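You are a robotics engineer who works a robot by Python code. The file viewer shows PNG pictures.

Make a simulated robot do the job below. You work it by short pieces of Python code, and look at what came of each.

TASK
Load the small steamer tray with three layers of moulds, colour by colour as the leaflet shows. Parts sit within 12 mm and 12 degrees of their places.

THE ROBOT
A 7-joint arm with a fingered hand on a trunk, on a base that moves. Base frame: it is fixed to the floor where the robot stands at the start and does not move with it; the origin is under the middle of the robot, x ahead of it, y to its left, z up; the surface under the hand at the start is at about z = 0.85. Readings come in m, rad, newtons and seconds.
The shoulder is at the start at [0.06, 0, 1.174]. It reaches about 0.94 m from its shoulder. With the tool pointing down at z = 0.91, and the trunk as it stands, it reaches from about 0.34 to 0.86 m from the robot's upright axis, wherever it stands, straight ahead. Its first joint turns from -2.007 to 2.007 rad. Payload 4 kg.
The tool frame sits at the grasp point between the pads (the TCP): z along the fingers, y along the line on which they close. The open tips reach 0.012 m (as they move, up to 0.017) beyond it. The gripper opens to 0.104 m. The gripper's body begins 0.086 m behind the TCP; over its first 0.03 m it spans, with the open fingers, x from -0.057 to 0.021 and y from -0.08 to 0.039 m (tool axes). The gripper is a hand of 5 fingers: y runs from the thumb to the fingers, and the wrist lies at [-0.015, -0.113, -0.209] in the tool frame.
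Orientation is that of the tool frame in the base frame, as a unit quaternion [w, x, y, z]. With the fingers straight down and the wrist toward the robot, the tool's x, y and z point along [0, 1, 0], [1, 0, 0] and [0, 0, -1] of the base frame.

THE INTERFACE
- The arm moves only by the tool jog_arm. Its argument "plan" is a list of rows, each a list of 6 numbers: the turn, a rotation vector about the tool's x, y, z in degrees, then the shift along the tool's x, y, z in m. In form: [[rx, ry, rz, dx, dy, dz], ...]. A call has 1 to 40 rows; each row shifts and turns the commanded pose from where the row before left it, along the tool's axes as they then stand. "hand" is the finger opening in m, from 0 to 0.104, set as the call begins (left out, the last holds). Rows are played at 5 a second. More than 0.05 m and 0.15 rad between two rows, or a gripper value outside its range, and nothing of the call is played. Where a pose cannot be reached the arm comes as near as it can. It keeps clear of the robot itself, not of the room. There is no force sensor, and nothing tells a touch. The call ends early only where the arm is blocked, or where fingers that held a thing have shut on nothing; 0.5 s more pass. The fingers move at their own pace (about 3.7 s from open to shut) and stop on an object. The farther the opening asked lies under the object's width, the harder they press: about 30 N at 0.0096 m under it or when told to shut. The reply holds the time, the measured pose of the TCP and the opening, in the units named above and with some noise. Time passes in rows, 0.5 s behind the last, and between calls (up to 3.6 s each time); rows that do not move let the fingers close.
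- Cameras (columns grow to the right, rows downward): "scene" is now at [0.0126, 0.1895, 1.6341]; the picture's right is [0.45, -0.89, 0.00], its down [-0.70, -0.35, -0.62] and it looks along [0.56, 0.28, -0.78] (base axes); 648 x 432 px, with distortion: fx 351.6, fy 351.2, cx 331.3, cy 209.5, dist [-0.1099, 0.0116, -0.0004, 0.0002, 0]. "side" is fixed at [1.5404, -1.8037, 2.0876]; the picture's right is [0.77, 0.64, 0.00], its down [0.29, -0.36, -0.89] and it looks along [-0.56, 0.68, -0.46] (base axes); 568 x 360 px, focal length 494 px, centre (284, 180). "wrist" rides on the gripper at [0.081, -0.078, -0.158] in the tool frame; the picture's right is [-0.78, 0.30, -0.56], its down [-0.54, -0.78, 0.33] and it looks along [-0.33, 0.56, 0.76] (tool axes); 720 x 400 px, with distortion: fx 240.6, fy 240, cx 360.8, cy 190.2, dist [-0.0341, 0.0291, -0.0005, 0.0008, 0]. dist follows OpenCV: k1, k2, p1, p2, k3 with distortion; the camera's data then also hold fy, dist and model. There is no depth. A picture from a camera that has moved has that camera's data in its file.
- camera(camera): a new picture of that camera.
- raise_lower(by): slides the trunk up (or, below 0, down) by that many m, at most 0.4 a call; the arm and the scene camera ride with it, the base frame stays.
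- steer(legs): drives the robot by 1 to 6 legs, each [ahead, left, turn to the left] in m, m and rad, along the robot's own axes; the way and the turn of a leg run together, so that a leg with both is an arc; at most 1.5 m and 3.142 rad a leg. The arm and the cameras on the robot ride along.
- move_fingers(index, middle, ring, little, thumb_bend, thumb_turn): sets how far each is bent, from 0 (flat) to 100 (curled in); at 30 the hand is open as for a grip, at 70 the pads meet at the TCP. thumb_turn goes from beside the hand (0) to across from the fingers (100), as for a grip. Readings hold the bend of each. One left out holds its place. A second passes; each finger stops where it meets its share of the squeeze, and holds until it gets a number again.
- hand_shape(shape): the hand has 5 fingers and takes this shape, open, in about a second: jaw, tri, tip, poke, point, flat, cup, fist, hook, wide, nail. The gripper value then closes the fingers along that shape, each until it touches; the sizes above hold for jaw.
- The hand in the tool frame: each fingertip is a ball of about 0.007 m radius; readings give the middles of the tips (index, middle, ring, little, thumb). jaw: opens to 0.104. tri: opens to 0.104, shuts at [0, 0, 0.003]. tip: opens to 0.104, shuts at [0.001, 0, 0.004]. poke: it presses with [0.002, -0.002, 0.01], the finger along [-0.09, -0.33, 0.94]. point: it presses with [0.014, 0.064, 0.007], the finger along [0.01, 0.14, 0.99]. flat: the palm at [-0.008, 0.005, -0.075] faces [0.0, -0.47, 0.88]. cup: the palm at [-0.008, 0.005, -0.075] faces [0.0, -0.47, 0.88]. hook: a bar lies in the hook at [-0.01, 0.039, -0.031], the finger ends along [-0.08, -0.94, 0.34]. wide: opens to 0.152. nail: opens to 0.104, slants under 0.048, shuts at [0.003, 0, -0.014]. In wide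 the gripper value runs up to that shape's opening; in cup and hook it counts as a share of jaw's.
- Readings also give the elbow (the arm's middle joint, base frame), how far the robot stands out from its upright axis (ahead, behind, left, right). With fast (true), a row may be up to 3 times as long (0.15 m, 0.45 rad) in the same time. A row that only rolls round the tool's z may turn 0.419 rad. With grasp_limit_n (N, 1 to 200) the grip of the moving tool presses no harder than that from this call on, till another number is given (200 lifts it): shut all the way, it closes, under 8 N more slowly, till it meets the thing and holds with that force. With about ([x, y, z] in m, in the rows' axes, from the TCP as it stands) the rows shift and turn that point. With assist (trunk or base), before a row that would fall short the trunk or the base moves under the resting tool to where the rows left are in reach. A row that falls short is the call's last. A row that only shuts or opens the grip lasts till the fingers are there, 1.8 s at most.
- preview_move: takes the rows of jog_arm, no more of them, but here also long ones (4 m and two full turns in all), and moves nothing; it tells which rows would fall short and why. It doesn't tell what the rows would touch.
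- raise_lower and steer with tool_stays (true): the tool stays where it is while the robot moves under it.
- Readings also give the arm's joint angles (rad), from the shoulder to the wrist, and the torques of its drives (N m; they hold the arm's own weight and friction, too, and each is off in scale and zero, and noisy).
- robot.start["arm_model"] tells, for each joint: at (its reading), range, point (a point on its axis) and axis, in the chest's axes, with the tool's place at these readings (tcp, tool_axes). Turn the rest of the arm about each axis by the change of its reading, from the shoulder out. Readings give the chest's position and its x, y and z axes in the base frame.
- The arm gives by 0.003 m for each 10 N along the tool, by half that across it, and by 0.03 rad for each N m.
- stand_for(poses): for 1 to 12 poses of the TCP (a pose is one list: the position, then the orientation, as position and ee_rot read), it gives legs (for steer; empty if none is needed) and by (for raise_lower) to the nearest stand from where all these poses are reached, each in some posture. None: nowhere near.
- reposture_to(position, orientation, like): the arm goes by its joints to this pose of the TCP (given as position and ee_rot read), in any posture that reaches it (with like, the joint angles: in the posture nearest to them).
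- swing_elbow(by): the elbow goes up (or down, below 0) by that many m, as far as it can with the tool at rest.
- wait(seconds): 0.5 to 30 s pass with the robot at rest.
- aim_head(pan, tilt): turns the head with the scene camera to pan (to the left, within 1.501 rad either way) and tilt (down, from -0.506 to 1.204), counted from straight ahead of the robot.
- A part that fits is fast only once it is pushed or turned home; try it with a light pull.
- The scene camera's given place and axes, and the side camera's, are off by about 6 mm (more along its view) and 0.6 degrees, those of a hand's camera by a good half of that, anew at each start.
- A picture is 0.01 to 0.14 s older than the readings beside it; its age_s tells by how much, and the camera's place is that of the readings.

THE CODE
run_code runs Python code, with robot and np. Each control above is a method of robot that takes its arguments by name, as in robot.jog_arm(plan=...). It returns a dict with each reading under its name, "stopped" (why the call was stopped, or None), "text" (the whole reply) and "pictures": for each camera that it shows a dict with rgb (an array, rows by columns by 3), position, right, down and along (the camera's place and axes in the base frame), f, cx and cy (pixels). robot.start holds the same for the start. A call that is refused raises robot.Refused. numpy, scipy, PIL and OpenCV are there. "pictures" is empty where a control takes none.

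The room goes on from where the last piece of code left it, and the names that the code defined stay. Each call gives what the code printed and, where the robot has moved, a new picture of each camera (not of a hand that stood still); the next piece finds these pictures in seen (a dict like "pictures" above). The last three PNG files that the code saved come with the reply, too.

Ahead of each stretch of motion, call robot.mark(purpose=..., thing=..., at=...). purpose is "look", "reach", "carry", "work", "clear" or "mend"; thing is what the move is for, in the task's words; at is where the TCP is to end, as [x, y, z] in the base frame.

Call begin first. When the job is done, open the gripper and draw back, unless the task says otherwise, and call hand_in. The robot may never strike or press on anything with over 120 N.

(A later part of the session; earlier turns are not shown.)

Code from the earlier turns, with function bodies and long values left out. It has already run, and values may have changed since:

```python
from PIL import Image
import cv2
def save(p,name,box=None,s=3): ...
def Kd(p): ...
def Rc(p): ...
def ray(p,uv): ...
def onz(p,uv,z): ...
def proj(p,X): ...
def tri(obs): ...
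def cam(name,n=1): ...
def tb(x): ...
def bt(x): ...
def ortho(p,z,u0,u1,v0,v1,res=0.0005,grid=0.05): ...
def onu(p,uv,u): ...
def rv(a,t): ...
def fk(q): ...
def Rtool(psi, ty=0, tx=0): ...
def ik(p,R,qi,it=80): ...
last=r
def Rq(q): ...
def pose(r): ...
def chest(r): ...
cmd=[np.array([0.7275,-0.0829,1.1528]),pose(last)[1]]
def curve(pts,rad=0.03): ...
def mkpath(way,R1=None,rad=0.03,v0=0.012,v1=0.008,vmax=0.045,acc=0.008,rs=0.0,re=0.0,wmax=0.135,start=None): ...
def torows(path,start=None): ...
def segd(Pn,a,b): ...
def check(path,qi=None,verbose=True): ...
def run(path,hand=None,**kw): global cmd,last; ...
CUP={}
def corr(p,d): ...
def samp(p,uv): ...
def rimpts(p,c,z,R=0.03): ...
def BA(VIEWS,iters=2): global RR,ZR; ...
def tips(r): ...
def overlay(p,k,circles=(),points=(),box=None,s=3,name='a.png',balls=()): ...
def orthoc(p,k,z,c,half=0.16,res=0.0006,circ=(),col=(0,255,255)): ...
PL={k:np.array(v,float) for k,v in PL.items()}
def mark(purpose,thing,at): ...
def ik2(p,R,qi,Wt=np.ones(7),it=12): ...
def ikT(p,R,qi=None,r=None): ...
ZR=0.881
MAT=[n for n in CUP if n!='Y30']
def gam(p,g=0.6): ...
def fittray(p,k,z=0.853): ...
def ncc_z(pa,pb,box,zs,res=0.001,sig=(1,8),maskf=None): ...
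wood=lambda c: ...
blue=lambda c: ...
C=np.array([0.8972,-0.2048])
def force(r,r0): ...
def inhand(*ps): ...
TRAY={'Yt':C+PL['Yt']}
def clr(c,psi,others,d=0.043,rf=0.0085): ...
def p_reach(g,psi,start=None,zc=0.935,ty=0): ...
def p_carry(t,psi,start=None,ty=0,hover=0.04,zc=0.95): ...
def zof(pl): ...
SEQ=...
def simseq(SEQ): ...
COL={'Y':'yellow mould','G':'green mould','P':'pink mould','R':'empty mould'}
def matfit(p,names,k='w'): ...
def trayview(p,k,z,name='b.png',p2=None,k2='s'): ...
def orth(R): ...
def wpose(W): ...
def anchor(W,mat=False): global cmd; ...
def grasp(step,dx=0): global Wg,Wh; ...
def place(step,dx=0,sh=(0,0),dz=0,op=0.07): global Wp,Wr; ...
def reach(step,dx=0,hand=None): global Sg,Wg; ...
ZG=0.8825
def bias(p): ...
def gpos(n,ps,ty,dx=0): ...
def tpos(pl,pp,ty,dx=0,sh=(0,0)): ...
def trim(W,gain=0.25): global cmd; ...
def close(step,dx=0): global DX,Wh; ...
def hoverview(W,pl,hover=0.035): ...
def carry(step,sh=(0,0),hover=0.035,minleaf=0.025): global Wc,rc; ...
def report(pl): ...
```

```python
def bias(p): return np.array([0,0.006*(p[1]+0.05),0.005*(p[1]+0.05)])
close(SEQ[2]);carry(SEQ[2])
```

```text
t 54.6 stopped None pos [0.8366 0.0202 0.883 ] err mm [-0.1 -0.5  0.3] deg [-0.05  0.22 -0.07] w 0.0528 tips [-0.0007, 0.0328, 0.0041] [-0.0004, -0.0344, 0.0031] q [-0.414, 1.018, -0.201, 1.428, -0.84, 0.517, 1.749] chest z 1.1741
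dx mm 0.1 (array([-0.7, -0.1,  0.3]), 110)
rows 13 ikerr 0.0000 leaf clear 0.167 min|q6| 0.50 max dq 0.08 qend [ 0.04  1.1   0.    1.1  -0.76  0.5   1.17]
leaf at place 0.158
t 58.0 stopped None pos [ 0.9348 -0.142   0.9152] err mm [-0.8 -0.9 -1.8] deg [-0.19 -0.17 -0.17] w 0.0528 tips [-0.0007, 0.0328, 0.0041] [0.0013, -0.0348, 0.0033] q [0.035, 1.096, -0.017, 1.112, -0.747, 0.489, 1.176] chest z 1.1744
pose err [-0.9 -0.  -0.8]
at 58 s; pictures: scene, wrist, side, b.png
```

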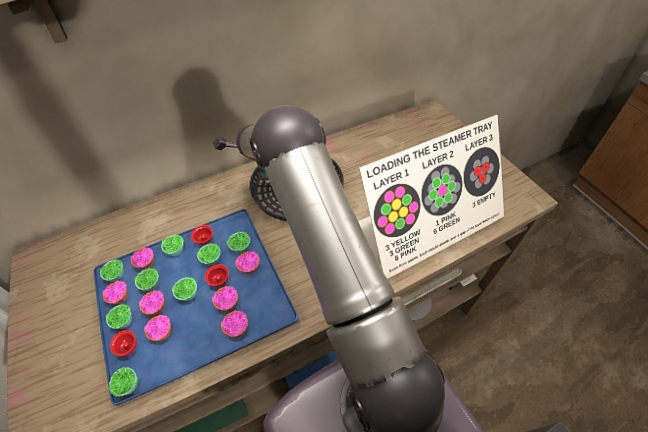

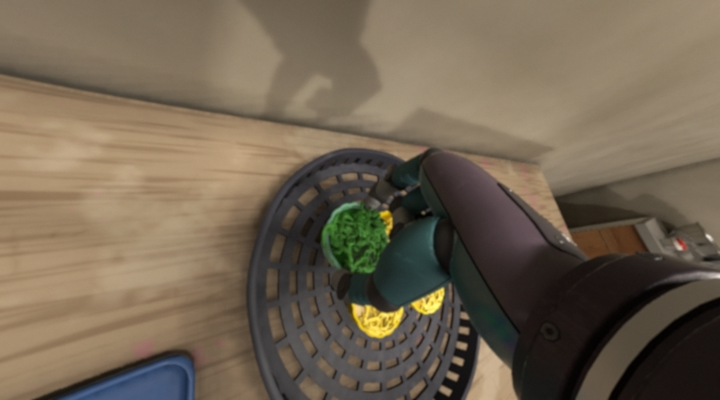

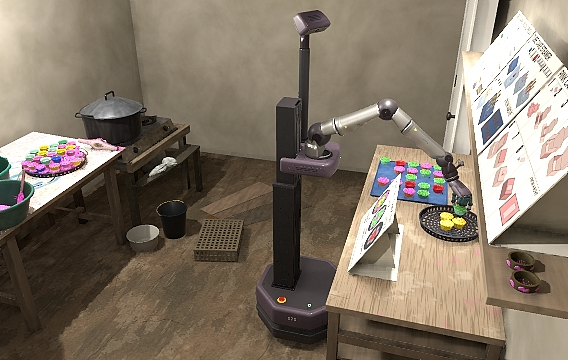

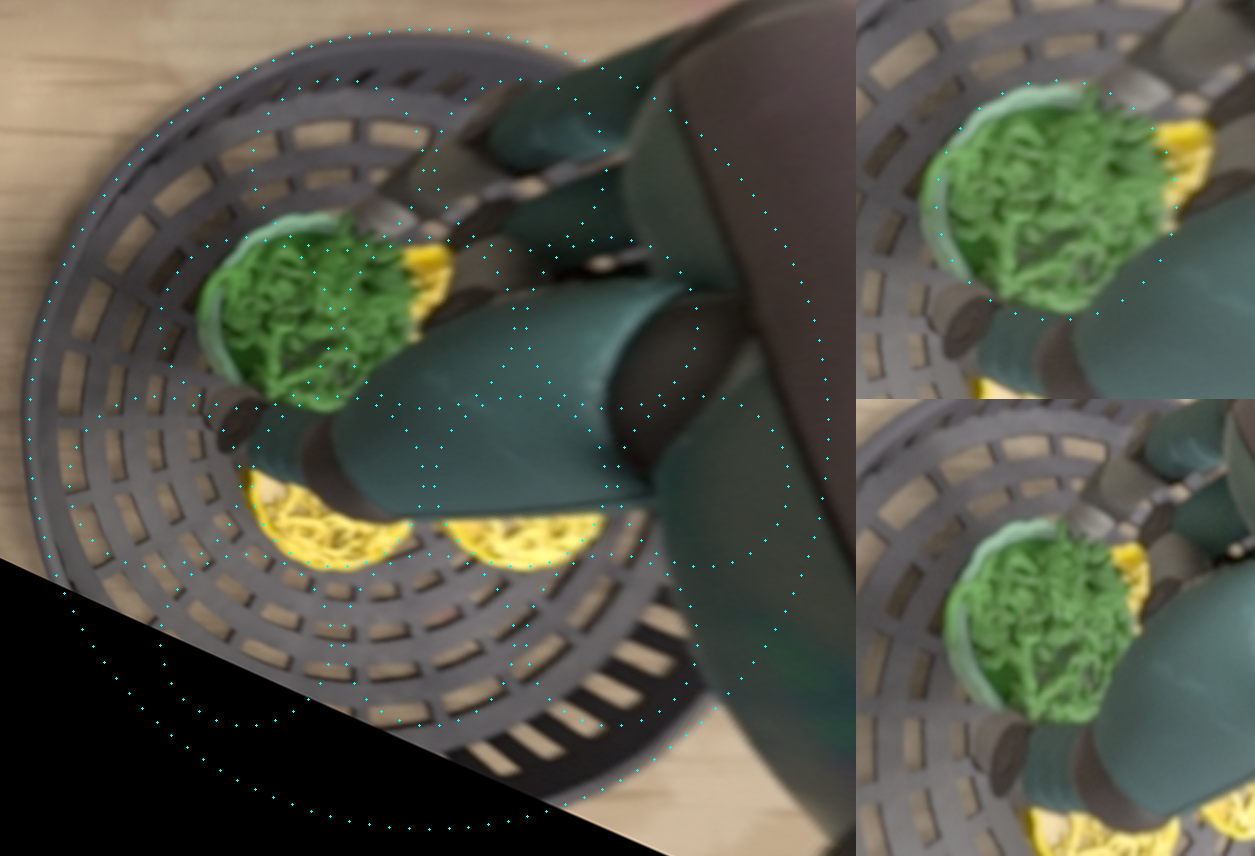

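```python
place(SEQ[2],DX,sh=(0.0003,0.0),op=0.069)
for s in [('G10',-40,'Gr',15,-22),('G10',-40,'Gr',12,-22),('G10',-40,'Gr',12,-27),('G10',-40,'Gr',15,-30),('G10',38,'Gr',15,-22),('G10',38,'Gr',15,-10),('G10',38,'Gr',15,0),('G11',38,'Gr',15,-20),('G44',15,'Gr',15,-20)]:
    print(s[4],end=' ');simseq([s,SEQ[4] if s[0]!='G11' else ('G10',)+SEQ[4][1:]])
inhand(Wc,Wp,Wr)
```

```text
t 59.3 stopped None pos [ 0.9353 -0.1413  0.8816] err mm [-0.6 -0.1 -0.4] deg [-0.19 -0.17 -0.17] w 0.0527 tips [-0.0007, 0.0328, 0.0041] [0.0013, -0.0348, 0.0033] q [0.016, 1.164, -0.054, 1.086, -0.752, 0.443, 1.216] chest z 1.1744
force (array([0.7, 0.2, 1.6]), array([ 0.08,  1.34, -0.24,  0.92,  0.17,  0.2 , -0.03]))
t 60.7 stopped None pos [ 0.9345 -0.1417  0.881 ] err mm [-1.4 -0.5 -1. ] deg [-0.19 -0.17 -0.17] w 0.0707 tips [0.0003, 0.0422, 0.0038] [-0.0005, -0.0437, 0.0029] q [0.016, 1.166, -0.056, 1.086, -0.752, 0.443, 1.218] chest z 1.1744
pose err [-0.9 -0.2 -0.1]
-22 G10 -40 clr 8 e 0.0000 q6 0.45 [-0.5  1.  -0.2  1.4 -0.8  0.9  1.6] | Gr 15 clr 6 e 0.0000 leaf 0.028 q6 0.23 [ 0.5  1.2  0.4  1.1 -1.   0.2  0.1]
G11 -52 clr 16 e 0.0000 q6 0.16 [-0.8  1.  -0.4  1.5 -0.5  0.7  1.9] | Gb -76 clr 6 e 0.0000 leaf 0.139 q6 0.64 [-0.2  1.1 -0.4  1.3 -0.4  0.6  1.7]
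-22 G10 -40 clr 8 e 0.0000 q6 0.45 [-0.5  1.  -0.2  1.4 -0.8  0.9  1.6] | Gr 12 clr 4 e 0.0000 leaf 0.036 q6 0.22 [ 0.5  1.2  0.3  1.1 -1.   0.2  0.2]
G11 -52 clr 16 e 0.0000 q6 0.19 [-0.7  1.  -0.4  1.5 -0.6  0.7  1.9] | Gb -76 clr 6 e 0.0000 leaf 0.139 q6 0.64 [-0.2  1.1 -0.4  1.3 -0.5  0.6  1.7]
-27 G10 -40 clr 8 e 0.0000 q6 0.45 [-0.5  1.1 -0.1  1.3 -0.8  1.   1.5] | Gr 12 clr 4 e 0.0000 leaf 0.054 q6 0.14 [ 0.3  1.2  0.1  1.1 -1.1  0.1  0.4]
G11 -52 clr 16 e 0.0000 q6 0.14 [-0.7  1.  -0.3  1.5 -0.6  0.7  1.9] | Gb -76 clr 6 e 0.0000 leaf 0.139 q6 0.65 [-0.2  1.1 -0.4  1.3 -0.5  0.6  1.7]
-30 G10 -40 clr 8 e 0.0000 q6 0.45 [-0.5  1.1 -0.1  1.3 -0.8  1.1  1.5] | Gr 15 clr 6 e 0.0000 leaf 0.059 q6 0.05 [ 0.2  1.2 -0.   1.1 -1.2  0.   0.5]
G11 -52 clr 16 e 0.0000 q6 0.05 [-0.7  1.  -0.3  1.5 -0.6  0.7  1.9] | Gb -76 clr 6 e 0.0000 leaf 0.139 q6 0.65 [-0.2  1.1 -0.4  1.3 -0.5  0.6  1.7]
-22 G10 38 clr 7 e 0.0000 q6 -0.57 [-0.8  1.1 -0.8  1.9 -0.7 -0.6  0.6] | Gr 15 clr 6 e 0.0000 leaf 0.075 q6 -0.57 [-0.1  1.3 -0.7  1.1 -1.5 -0.5  1.5]
G11 -52 clr 16 e 0.2761 q6 -1.33 [-1.2  2.  -1.8  1.5 -1.6 -1.3  3. ] | Gb -76 clr 6 e 0.2731 leaf 0.136 q6 -1.40 [-0.6  1.9 -1.8  1.3 -1.5 -1.2  3. ]
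-10 G10 38 clr 7 e 0.0000 q6 -0.31 [-0.2  0.9 -0.1  1.8 -1.  -0.3  0.5] | Gr 15 clr 6 e 0.0000 leaf 0.048 q6 -0.58 [ 0.2  1.3 -0.3  1.  -2.  -0.5  1.7]
G11 -52 clr 16 e 0.2761 q6 -1.32 [-1.2  2.  -1.8  1.5 -1.6 -1.3  3. ] | Gb -76 clr 6 e 0.2731 leaf 0.136 q6 -1.40 [-0.6  1.9 -1.8  1.3 -1.5 -1.2  3. ]
0 G10 38 clr 7 e 0.0000 q6 0.08 [ 0.5  1.   0.7  1.7 -1.1  0.1  0.2] | Gr 15 clr 6 e 0.0000 leaf -0.012 q6 0.08 [ 0.8  1.5  1.1  0.8 -0.9  0.7 -0.4]
G11 -52 clr 16 e 0.0000 q6 0.26 [-0.5  1.   0.   1.5 -1.   0.8  2.1] | Gb -76 clr 6 e 0.0000 leaf 0.139 q6 0.75 [ 0.   1.1 -0.1  1.3 -0.8  0.7  1.9]
-20 G11 38 clr 6 e 0.0000 q6 -0.43 [-0.9  1.1 -0.7  1.8 -0.8 -0.4  0.8] | Gr 15 clr 6 e 0.0000 leaf 0.071 q6 -0.56 [-0.   1.3 -0.7  1.1 -1.6 -0.5  1.5]
G10 -52 clr 17 e 0.2117 q6 -1.16 [-1.2  1.9 -1.7  1.6 -1.6 -1.1  3. ] | Gb -76 clr 6 e 0.2551 leaf 0.136 q6 -1.31 [-0.6  1.9 -1.8  1.3 -1.5 -1.2  3. ]
-20 G44 15 clr 14 e 0.0000 q6 0.34 [-1.3  1.  -0.1  1.5 -1.   0.8  1.7] | Gr 15 clr 6 e 0.0000 leaf 0.051 q6 -0.28 [ 0.3  1.2 -0.1  1.1 -2.4 -0.2  1.9]
G11 -52 clr 16 e 0.2761 q6 -1.32 [-1.2  2.  -1.8  1.5 -1.6 -1.3  3. ] | Gb -76 clr 6 e 0.2731 leaf 0.136 q6 -1.40 [-0.6  1.9 -1.8  1.3 -1.5 -1.2  3. ]
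at 61 s; pictures: scene, wrist, side, a.png
```

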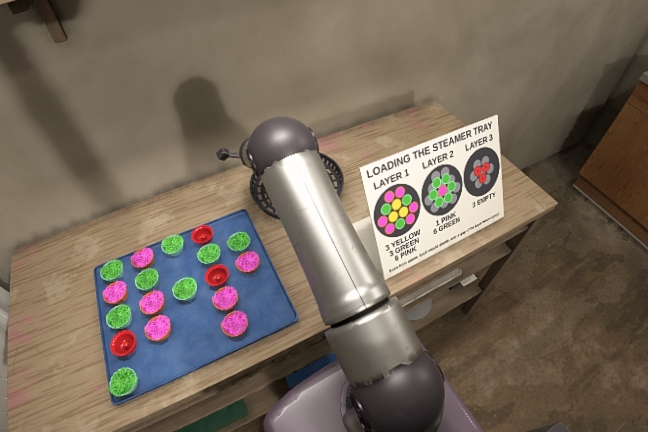

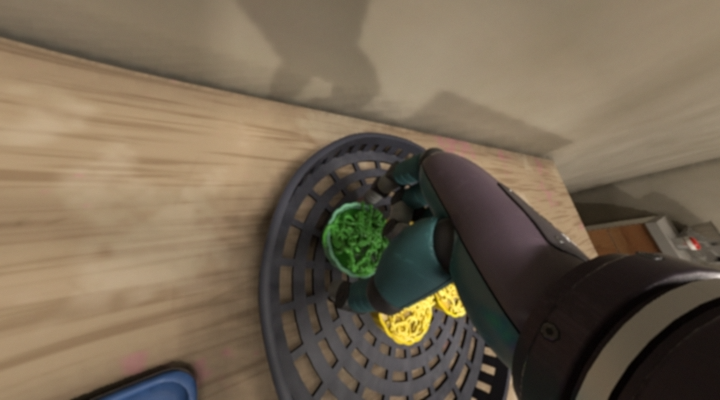

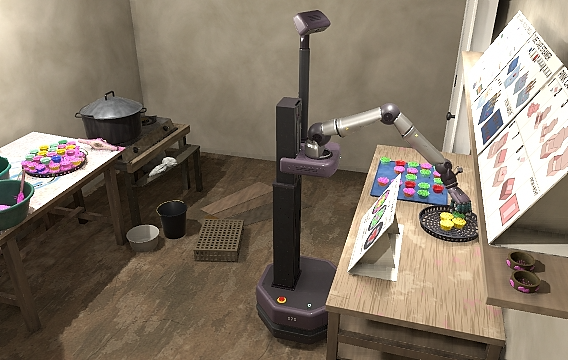

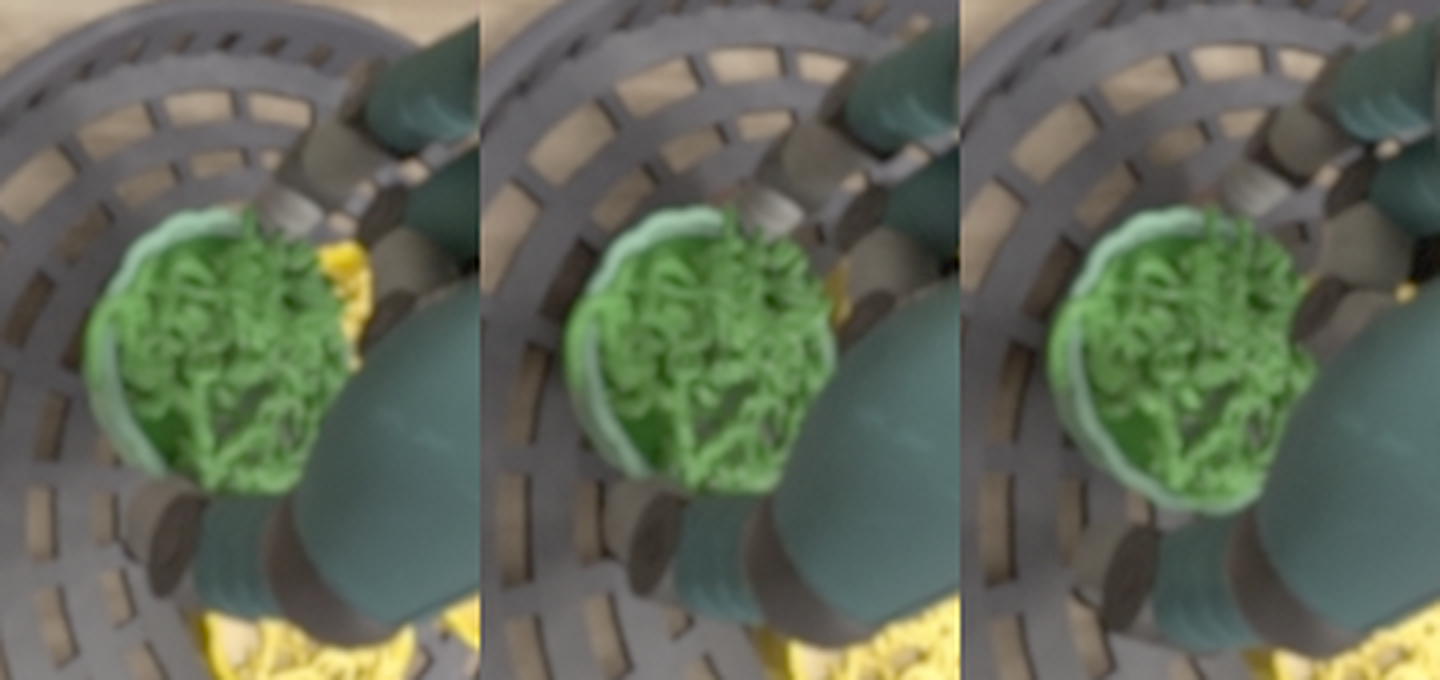

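```python
SEQ[3]=('G10',-43,'Gr',12,-24)
reach(SEQ[3]);report('Gl')
overlay(gam(Wg),'w',[(np.r_[CUP[m],ZR],0.03) for m in MAT],box=(270,140,450,340),s=4,balls=tips(last)[[0,4]],name='a.png')
```

```text
rows 16 ikerr 0.0000 leaf clear 0.161 min|q6| 0.44 max dq 0.08 qend [-0.5   1.08 -0.14  1.34 -0.77  0.99  1.57]
t 64.4 stopped None pos [0.7667 0.0223 0.8804] err mm [-0.5  0.1 -1.5] deg [-0.01 -0.26 -0.25] w 0.0707 tips [0.0003, 0.0422, 0.0038] [-0.0005, -0.0437, 0.0029] q [-0.492, 1.077, -0.131, 1.349, -0.791, 0.984, 1.592] chest z 1.1753
matfit (array([-0.6, -1.6,  0.2]), 80)
pose err [-0.5 -0.5 -1.5]
at 64 s; pictures: scene, wrist, side, c.png, a.png
```

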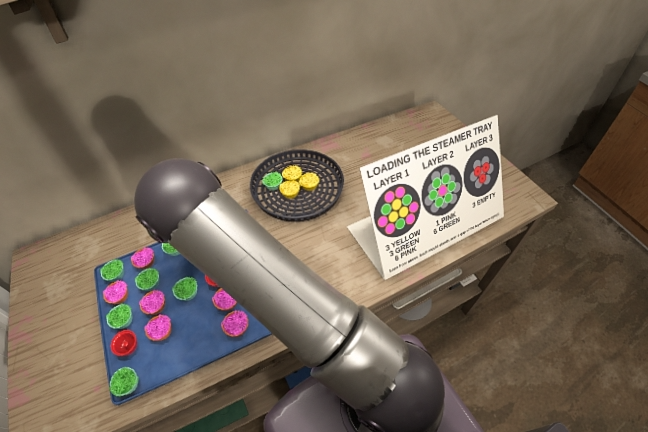

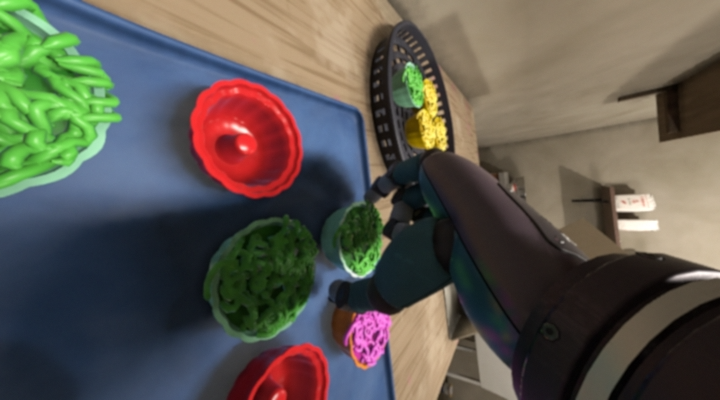

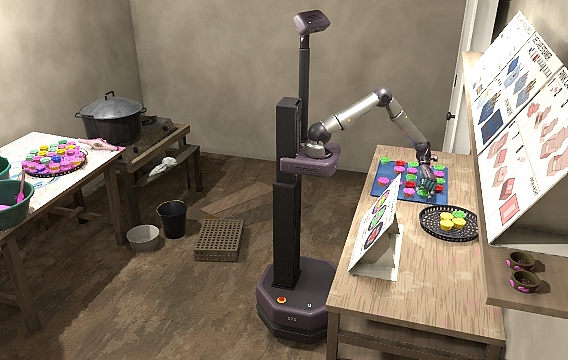

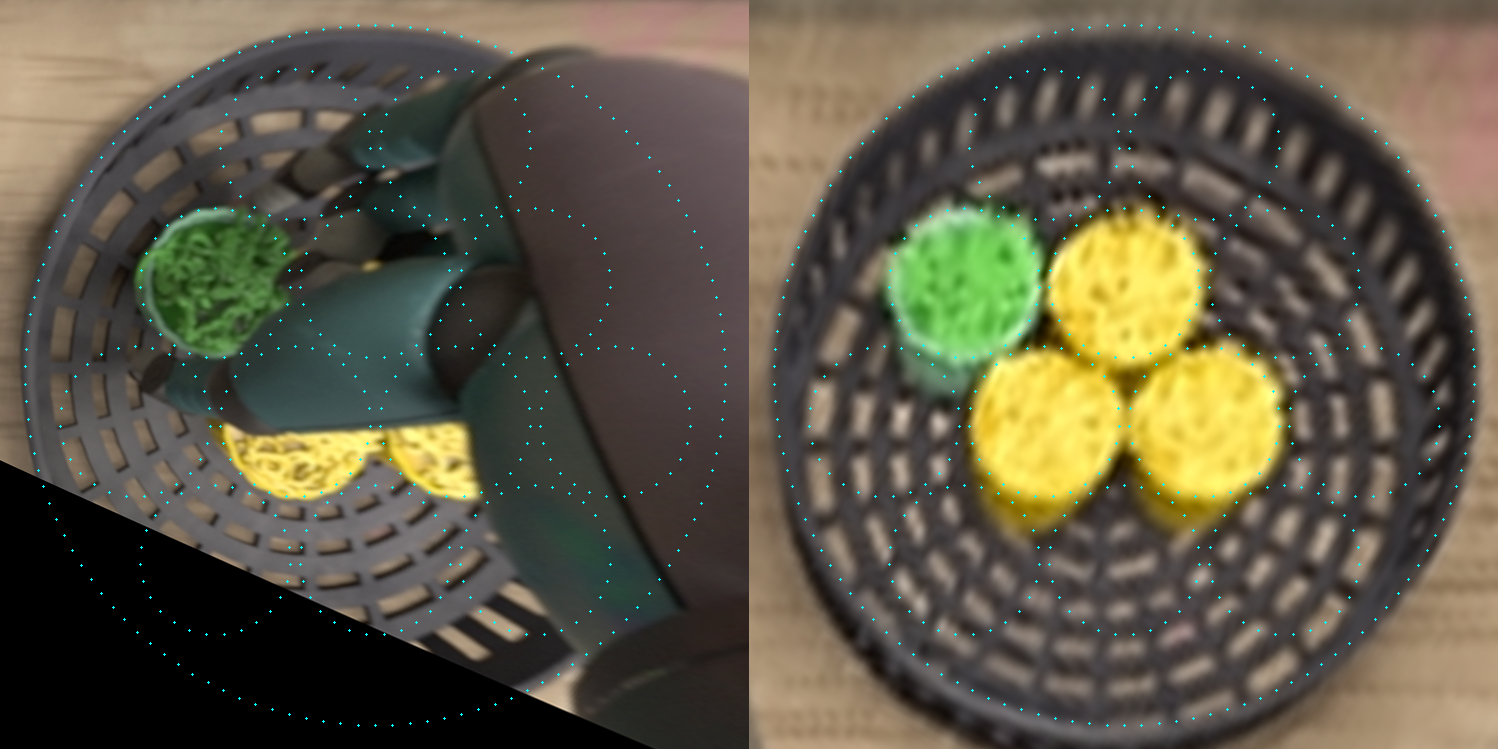

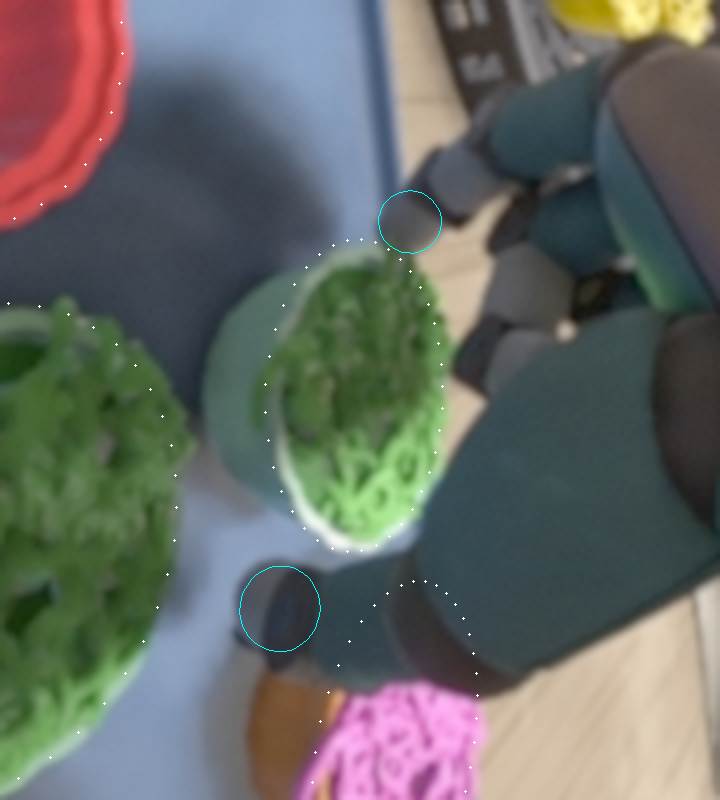

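```python
close(SEQ[3]);carry(SEQ[3]);inhand(Wg,Wh,Wc)
save(cam('side'),'c.png',(330,90,490,260),5)
```

```text
t 66.3 stopped None pos [0.7665 0.0224 0.8802] err mm [-0.6  0.3 -1.5] deg [-0.01 -0.26 -0.25] w 0.0496 tips [0.0004, 0.0322, 0.0039] [0.0002, -0.0327, 0.0029] q [-0.492, 1.077, -0.131, 1.351, -0.791, 0.984, 1.592] chest z 1.1753
dx mm 0.2 (array([-0.4, -1.6,  0.4]), 78)
rows 17 ikerr 0.0000 leaf clear 0.059 min|q6| 0.25 max dq 0.18 qend [ 0.45  1.14  0.34  1.12 -1.05  0.25  0.17]
leaf at place 0.045
t 71.0 stopped None pos [ 0.9339 -0.2657  0.9177] err mm [-1.7  0.   0.4] deg [ 0.19  0.03 -0.31] w 0.0496 tips [0.0004, 0.0322, 0.0039] [0.0002, -0.0327, 0.0029] q [0.443, 1.124, 0.319, 1.14, -1.028, 0.237, 0.182] chest z 1.1739
pose err [-1.7  0.6  1.8]
at 71 s; pictures: scene, wrist, side, b.png, a.png, c.png
```

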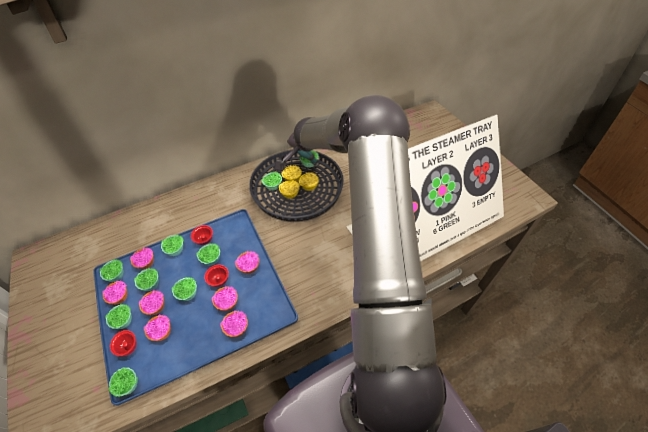

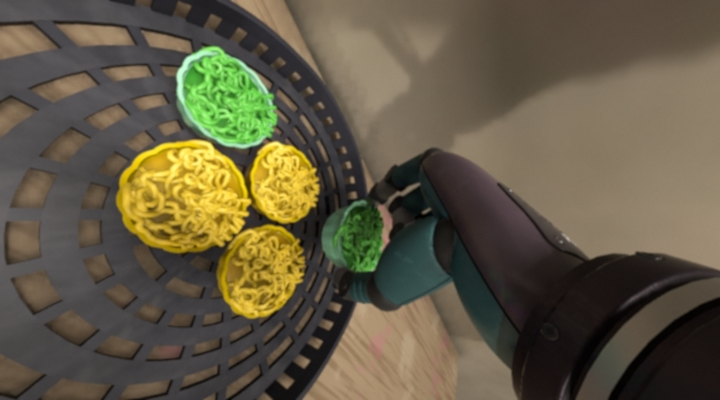

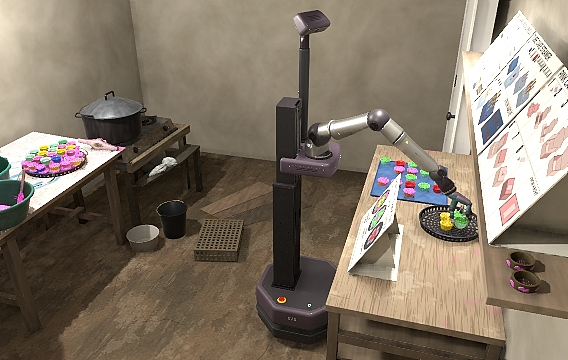

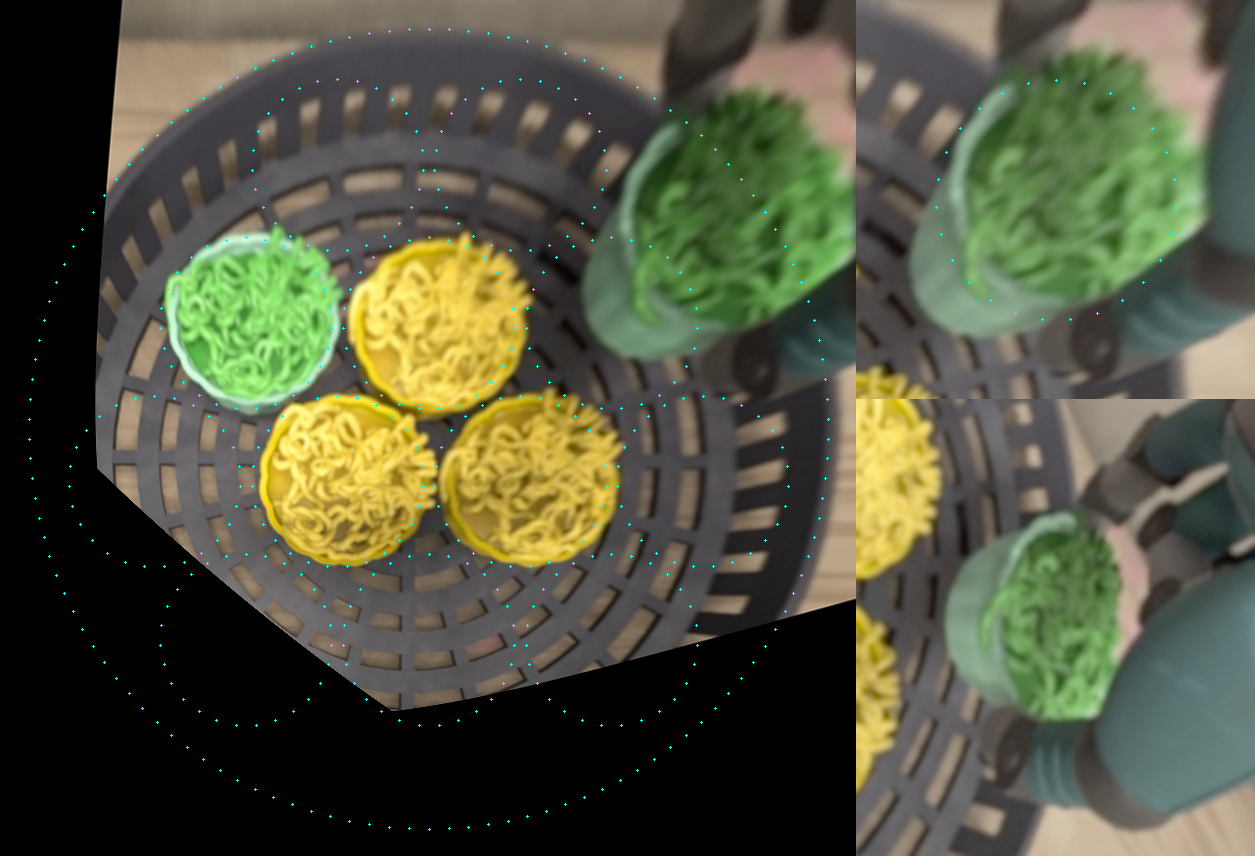

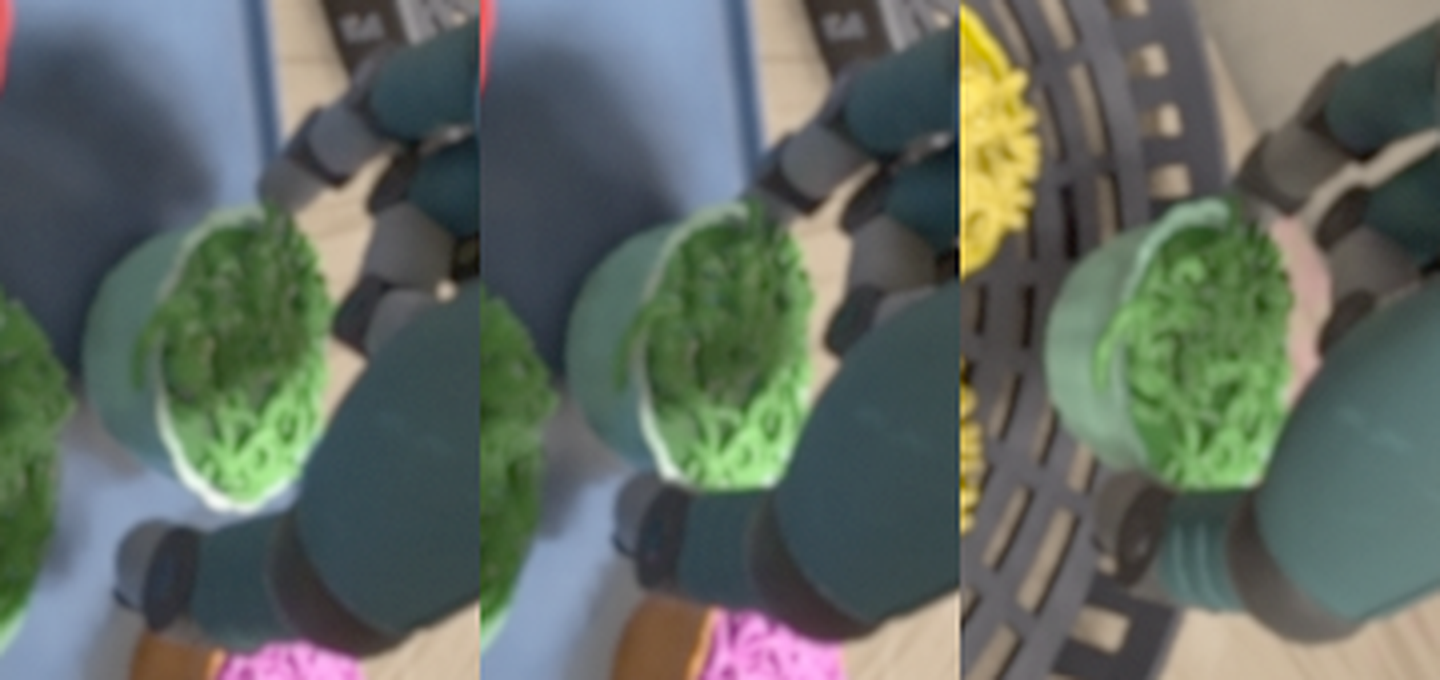

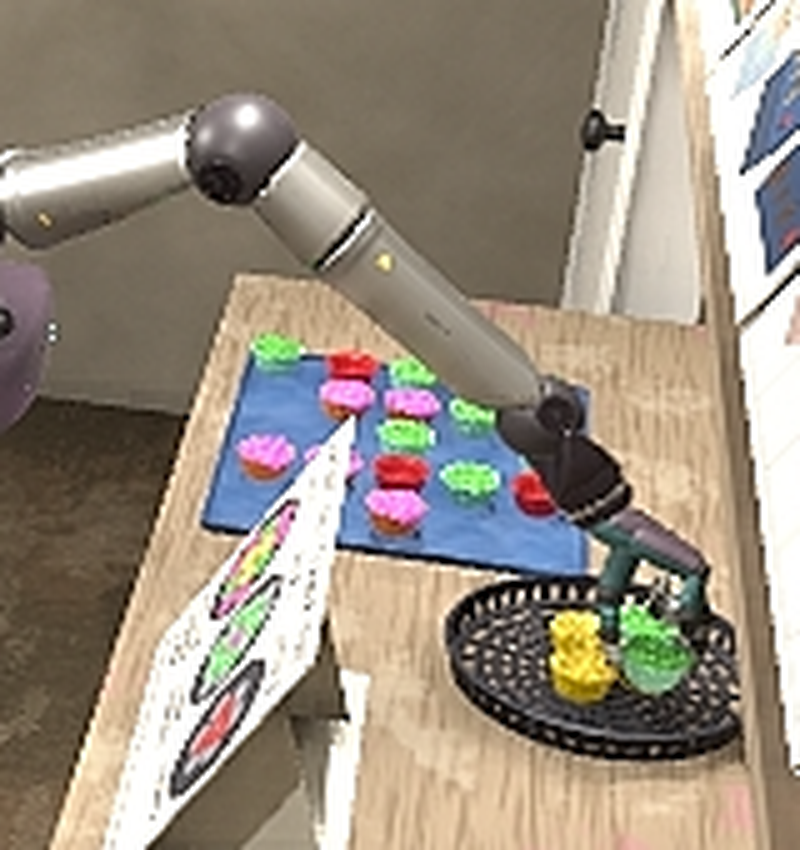

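```python
place(SEQ[3],DX,sh=(0.001,-0.001),dz=-0.0015,op=0.068)
reach(SEQ[4]);report('Gr')
```

```text
t 72.7 stopped None pos [ 0.9355 -0.268   0.8808] err mm [-1.  -1.2 -0. ] deg [ 0.34 -0.11 -0.12] w 0.0495 tips [0.0004, 0.0322, 0.0039] [0.0002, -0.0327, 0.0029] q [0.4, 1.192, 0.244, 1.101, -1.037, 0.178, 0.232] chest z 1.1738
force (array([-1.9,  1.1,  1.3]), array([ 0.52,  0.34,  0.08, -0.59,  0.07,  0.22, -0.08]))
t 74.2 stopped None pos [ 0.9353 -0.2653  0.8795] err mm [-1.3  1.5 -1.3] deg [ 0.34 -0.11 -0.12] w 0.0661 tips [0.0002, 0.0411, 0.0033] [-0.0003, -0.0419, 0.0031] q [0.4, 1.196, 0.243, 1.1, -1.037, 0.178, 0.234] chest z 1.1738
pose err [-1.5  2.6 -0. ]
rows 21 ikerr 0.0000 leaf clear 0.048 min|q6| 0.18 max dq 0.21 qend [-0.75  1.03 -0.37  1.47 -0.54  0.68  1.91]
t 79.6 stopped None pos [0.7666 0.1004 0.8826] err mm [-0.4 -1.9  0.9] deg [ 0.13 -0.1  -0.06] w 0.0661 tips [0.0002, 0.0411, 0.0033] [-0.0003, -0.0419, 0.0031] q [-0.705, 1.014, -0.305, 1.484, -0.63, 0.688, 1.969] chest z 1.1737
matfit (array([0.2, 0.1, 1. ]), 147)
pose err [ 0.2 -2.3  0.3]
at 80 s; pictures: scene, wrist, side, c.png, a.png
```

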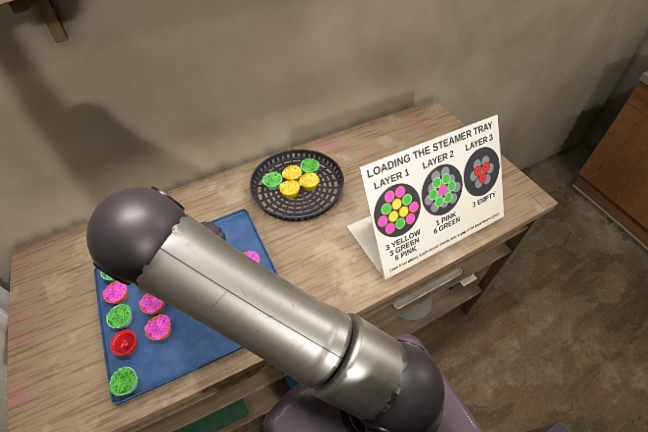

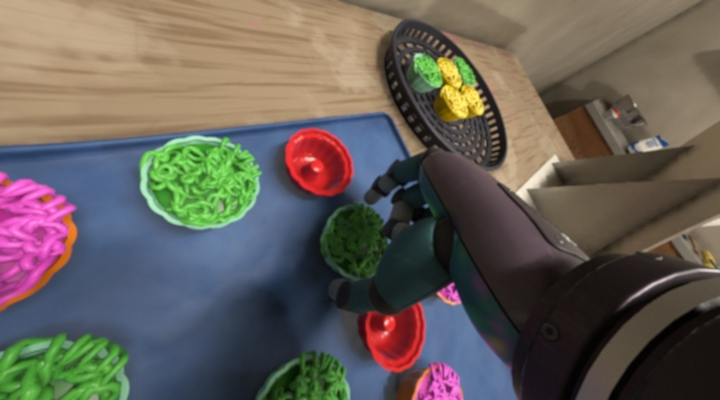

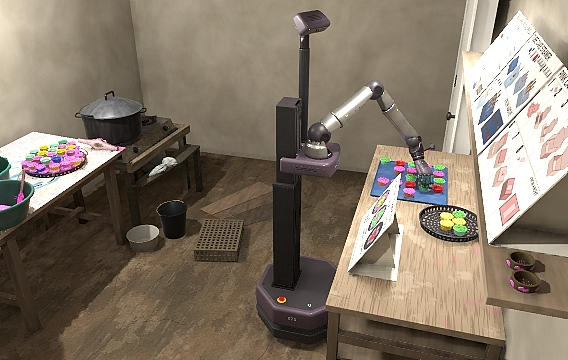

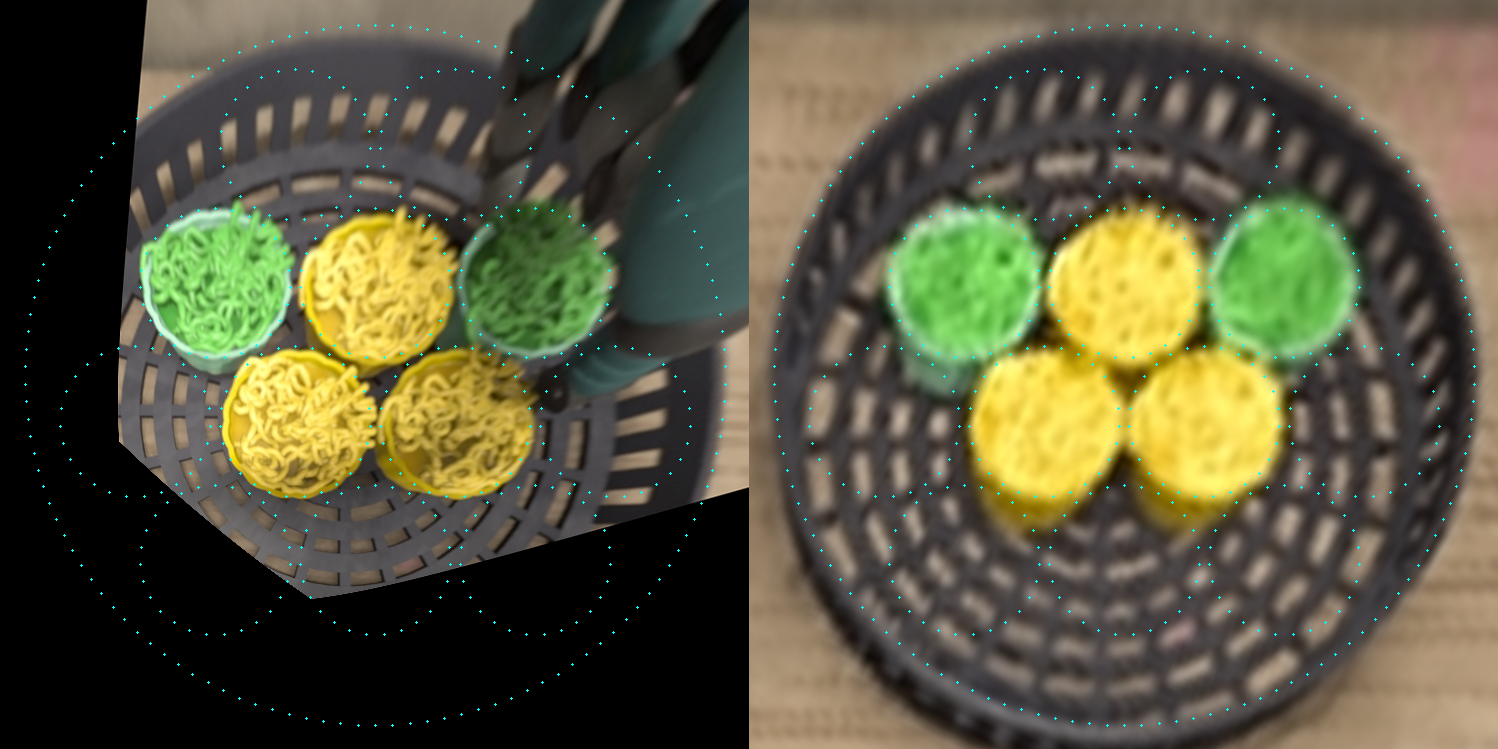

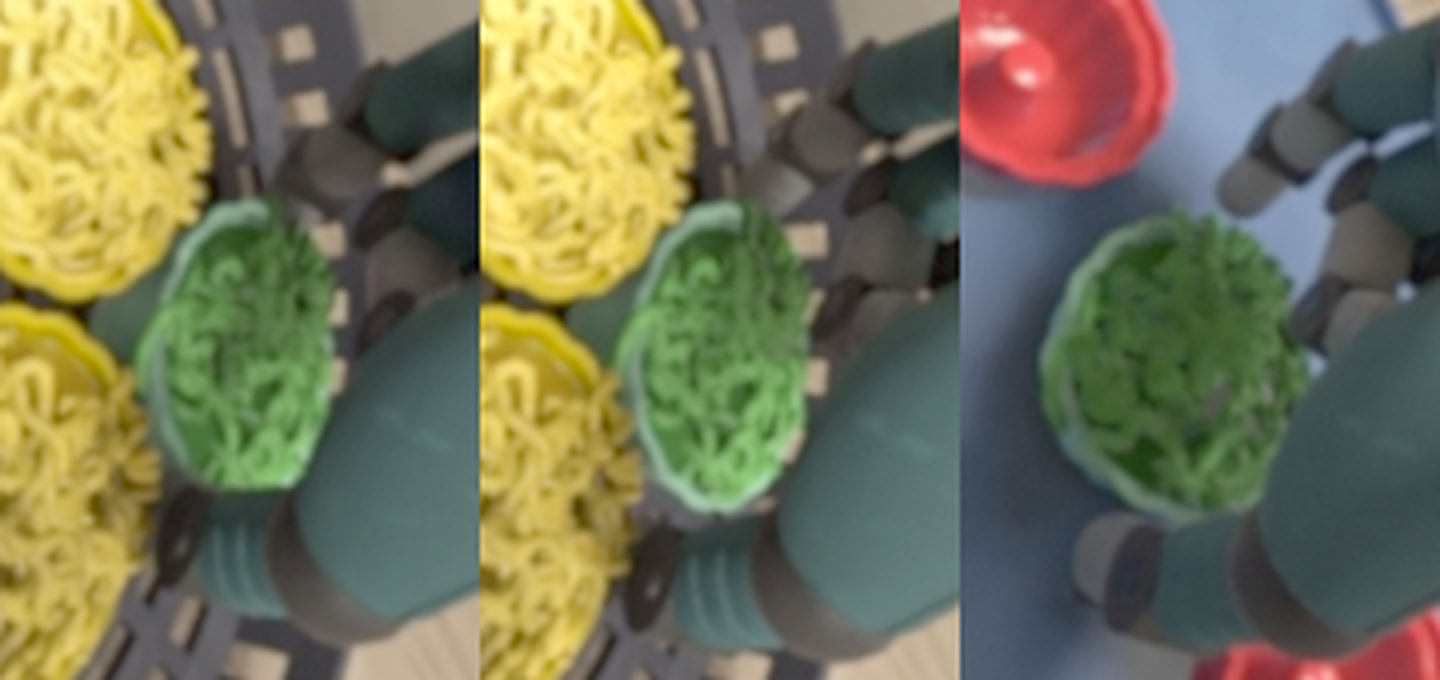

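```python
def bias(p): return np.array([0,0.003*(p[1]+0.05),0.004*(p[1]+0.05)])
close(SEQ[4]);carry(SEQ[4])
```

```text
t 81.3 stopped None pos [0.7666 0.1004 0.8825] err mm [-0.4 -1.6  0.7] deg [ 0.13 -0.1  -0.06] w 0.0502 tips [-0.0001, 0.0307, 0.0038] [-0.0001, -0.0348, 0.0025] q [-0.705, 1.014, -0.305, 1.484, -0.63, 0.688, 1.969] chest z 1.1737
dx mm -0.8 (array([0.2, 0.2, 0.9]), 132)
rows 16 ikerr 0.0000 leaf clear 0.138 min|q6| 0.69 max dq 0.07 qend [-0.15  1.02 -0.36  1.35 -0.51  0.7   1.7 ]
leaf at place 0.138
t 85.1 stopped None pos [ 0.8227 -0.2075  0.9175] err mm [-0.3 -1.3  0.4] deg [ 0.13  0.22 -0.2 ] w 0.0502 tips [-0.0001, 0.0307, 0.0038] [-0.0001, -0.0348, 0.0025] q [-0.154, 1.007, -0.363, 1.363, -0.51, 0.695, 1.7] chest z 1.1742
pose err [-0.6 -1.   1.8]
at 85 s; pictures: scene, wrist, side, b.png
```

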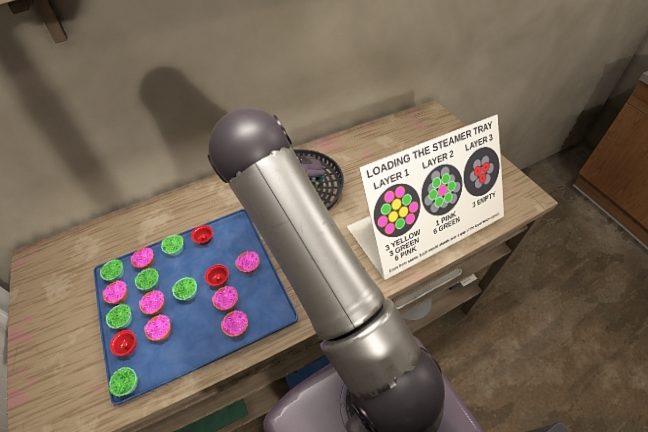

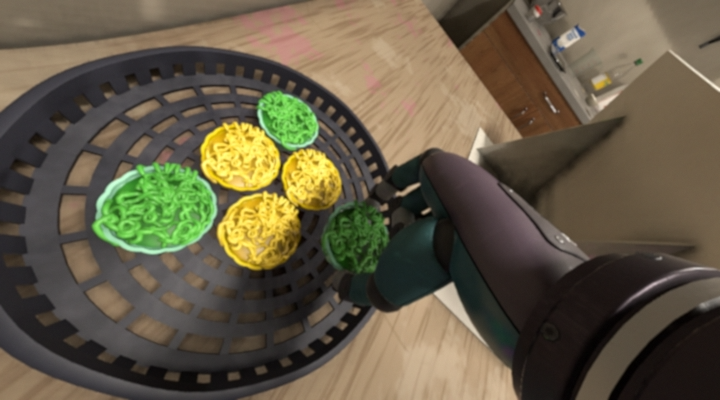

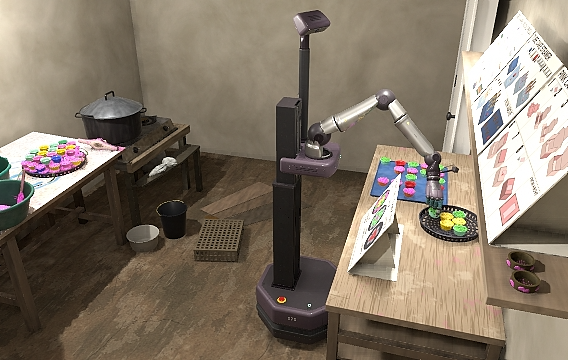

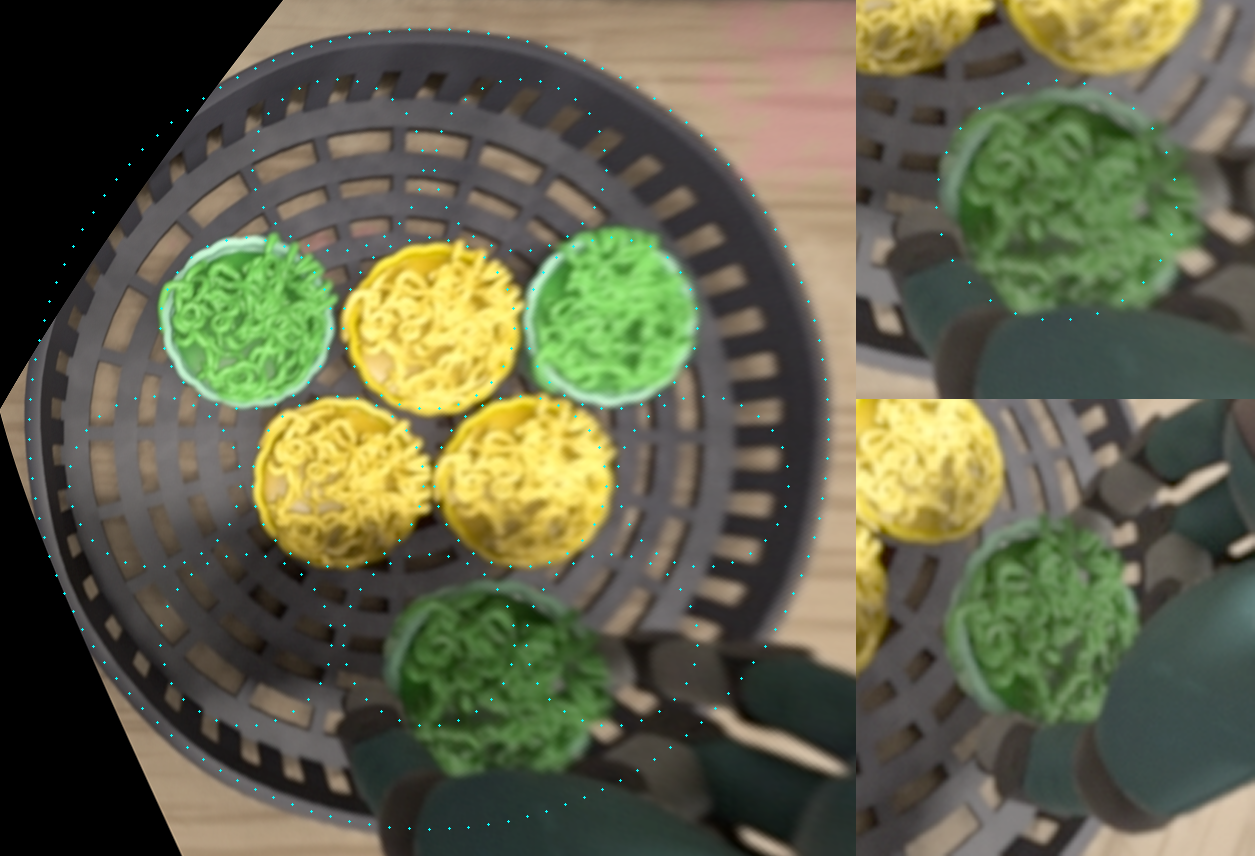

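```python
place(SEQ[4],DX,sh=(0.0,0.001),op=0.07)
inhand(Wc,Wp,Wr);trayview(Wr,'w',0.88,name='c.png')
for pl,pp,ty,dx,sh in [('Ptr',-74,8,0,(0,0)),('Ptr',-74,5,0,(0,0)),('Ptr',-74,11,0,(0,0)),('Ptl',-60,0,0.003,(0.0025,0.0015)),('Ptl',-60,5,0.003,(0.0025,0.0015))]:
    t=tpos(pl,pp,ty,dx,sh);R=Rtool(pp,ty)
    pa=mkpath([cmd[0]+[0,0,0.07],t+[0,0,0.068],t],R)
    q,e,pts=ikT(t,R,check(pa,verbose=False)[0][-1])
    print(pl,ty,np.round(q,2),robot.preview_move(plan=torows(pa))['text'][:200].split('\n')[0])
```

```text
t 86.6 stopped None pos [ 0.8237 -0.2055  0.882 ] err mm [ 0.8 -0.4 -0.1] deg [ 0.13  0.22 -0.2 ] w 0.0502 tips [-0.0001, 0.0307, 0.0038] [-0.0001, -0.0348, 0.0025] q [-0.164, 1.087, -0.374, 1.342, -0.504, 0.649, 1.74] chest z 1.1742
force (array([ 1.2, -0.5, -0.9]), array([-0.2 , -0.17, -0.11,  0.42,  0.08,  0.03, -0.02]))
t 88.1 stopped None pos [ 0.8233 -0.2055  0.8818] err mm [ 0.4 -0.3 -0.3] deg [ 0.13  0.22 -0.2 ] w 0.0717 tips [0.0002, 0.0414, 0.0044] [-0.0007, -0.0428, 0.0028] q [-0.164, 1.087, -0.374, 1.344, -0.506, 0.649, 1.742] chest z 1.1742
pose err [-0.5 -0.3  0.4]
Ptr 8 [ 0.07  1.5  -0.24  0.4  -0.41  0.94  1.5 ] every row is in reach
Ptr 5 [ 0.09  1.58 -0.23  0.22 -0.4   1.07  1.43] every row is in reach
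Ptr 11 [ 0.06  1.45 -0.25  0.52 -0.41  0.84  1.55] every row is in reach
Ptl 0 [-0.    1.53 -0.18  0.32 -0.45  1.01  1.27] every row is in reach
Ptl 5 [-0.01  1.44 -0.19  0.53 -0.46  0.84  1.36] every row is in reach
at 88 s; pictures: scene, wrist, side, a.png, c.png
```

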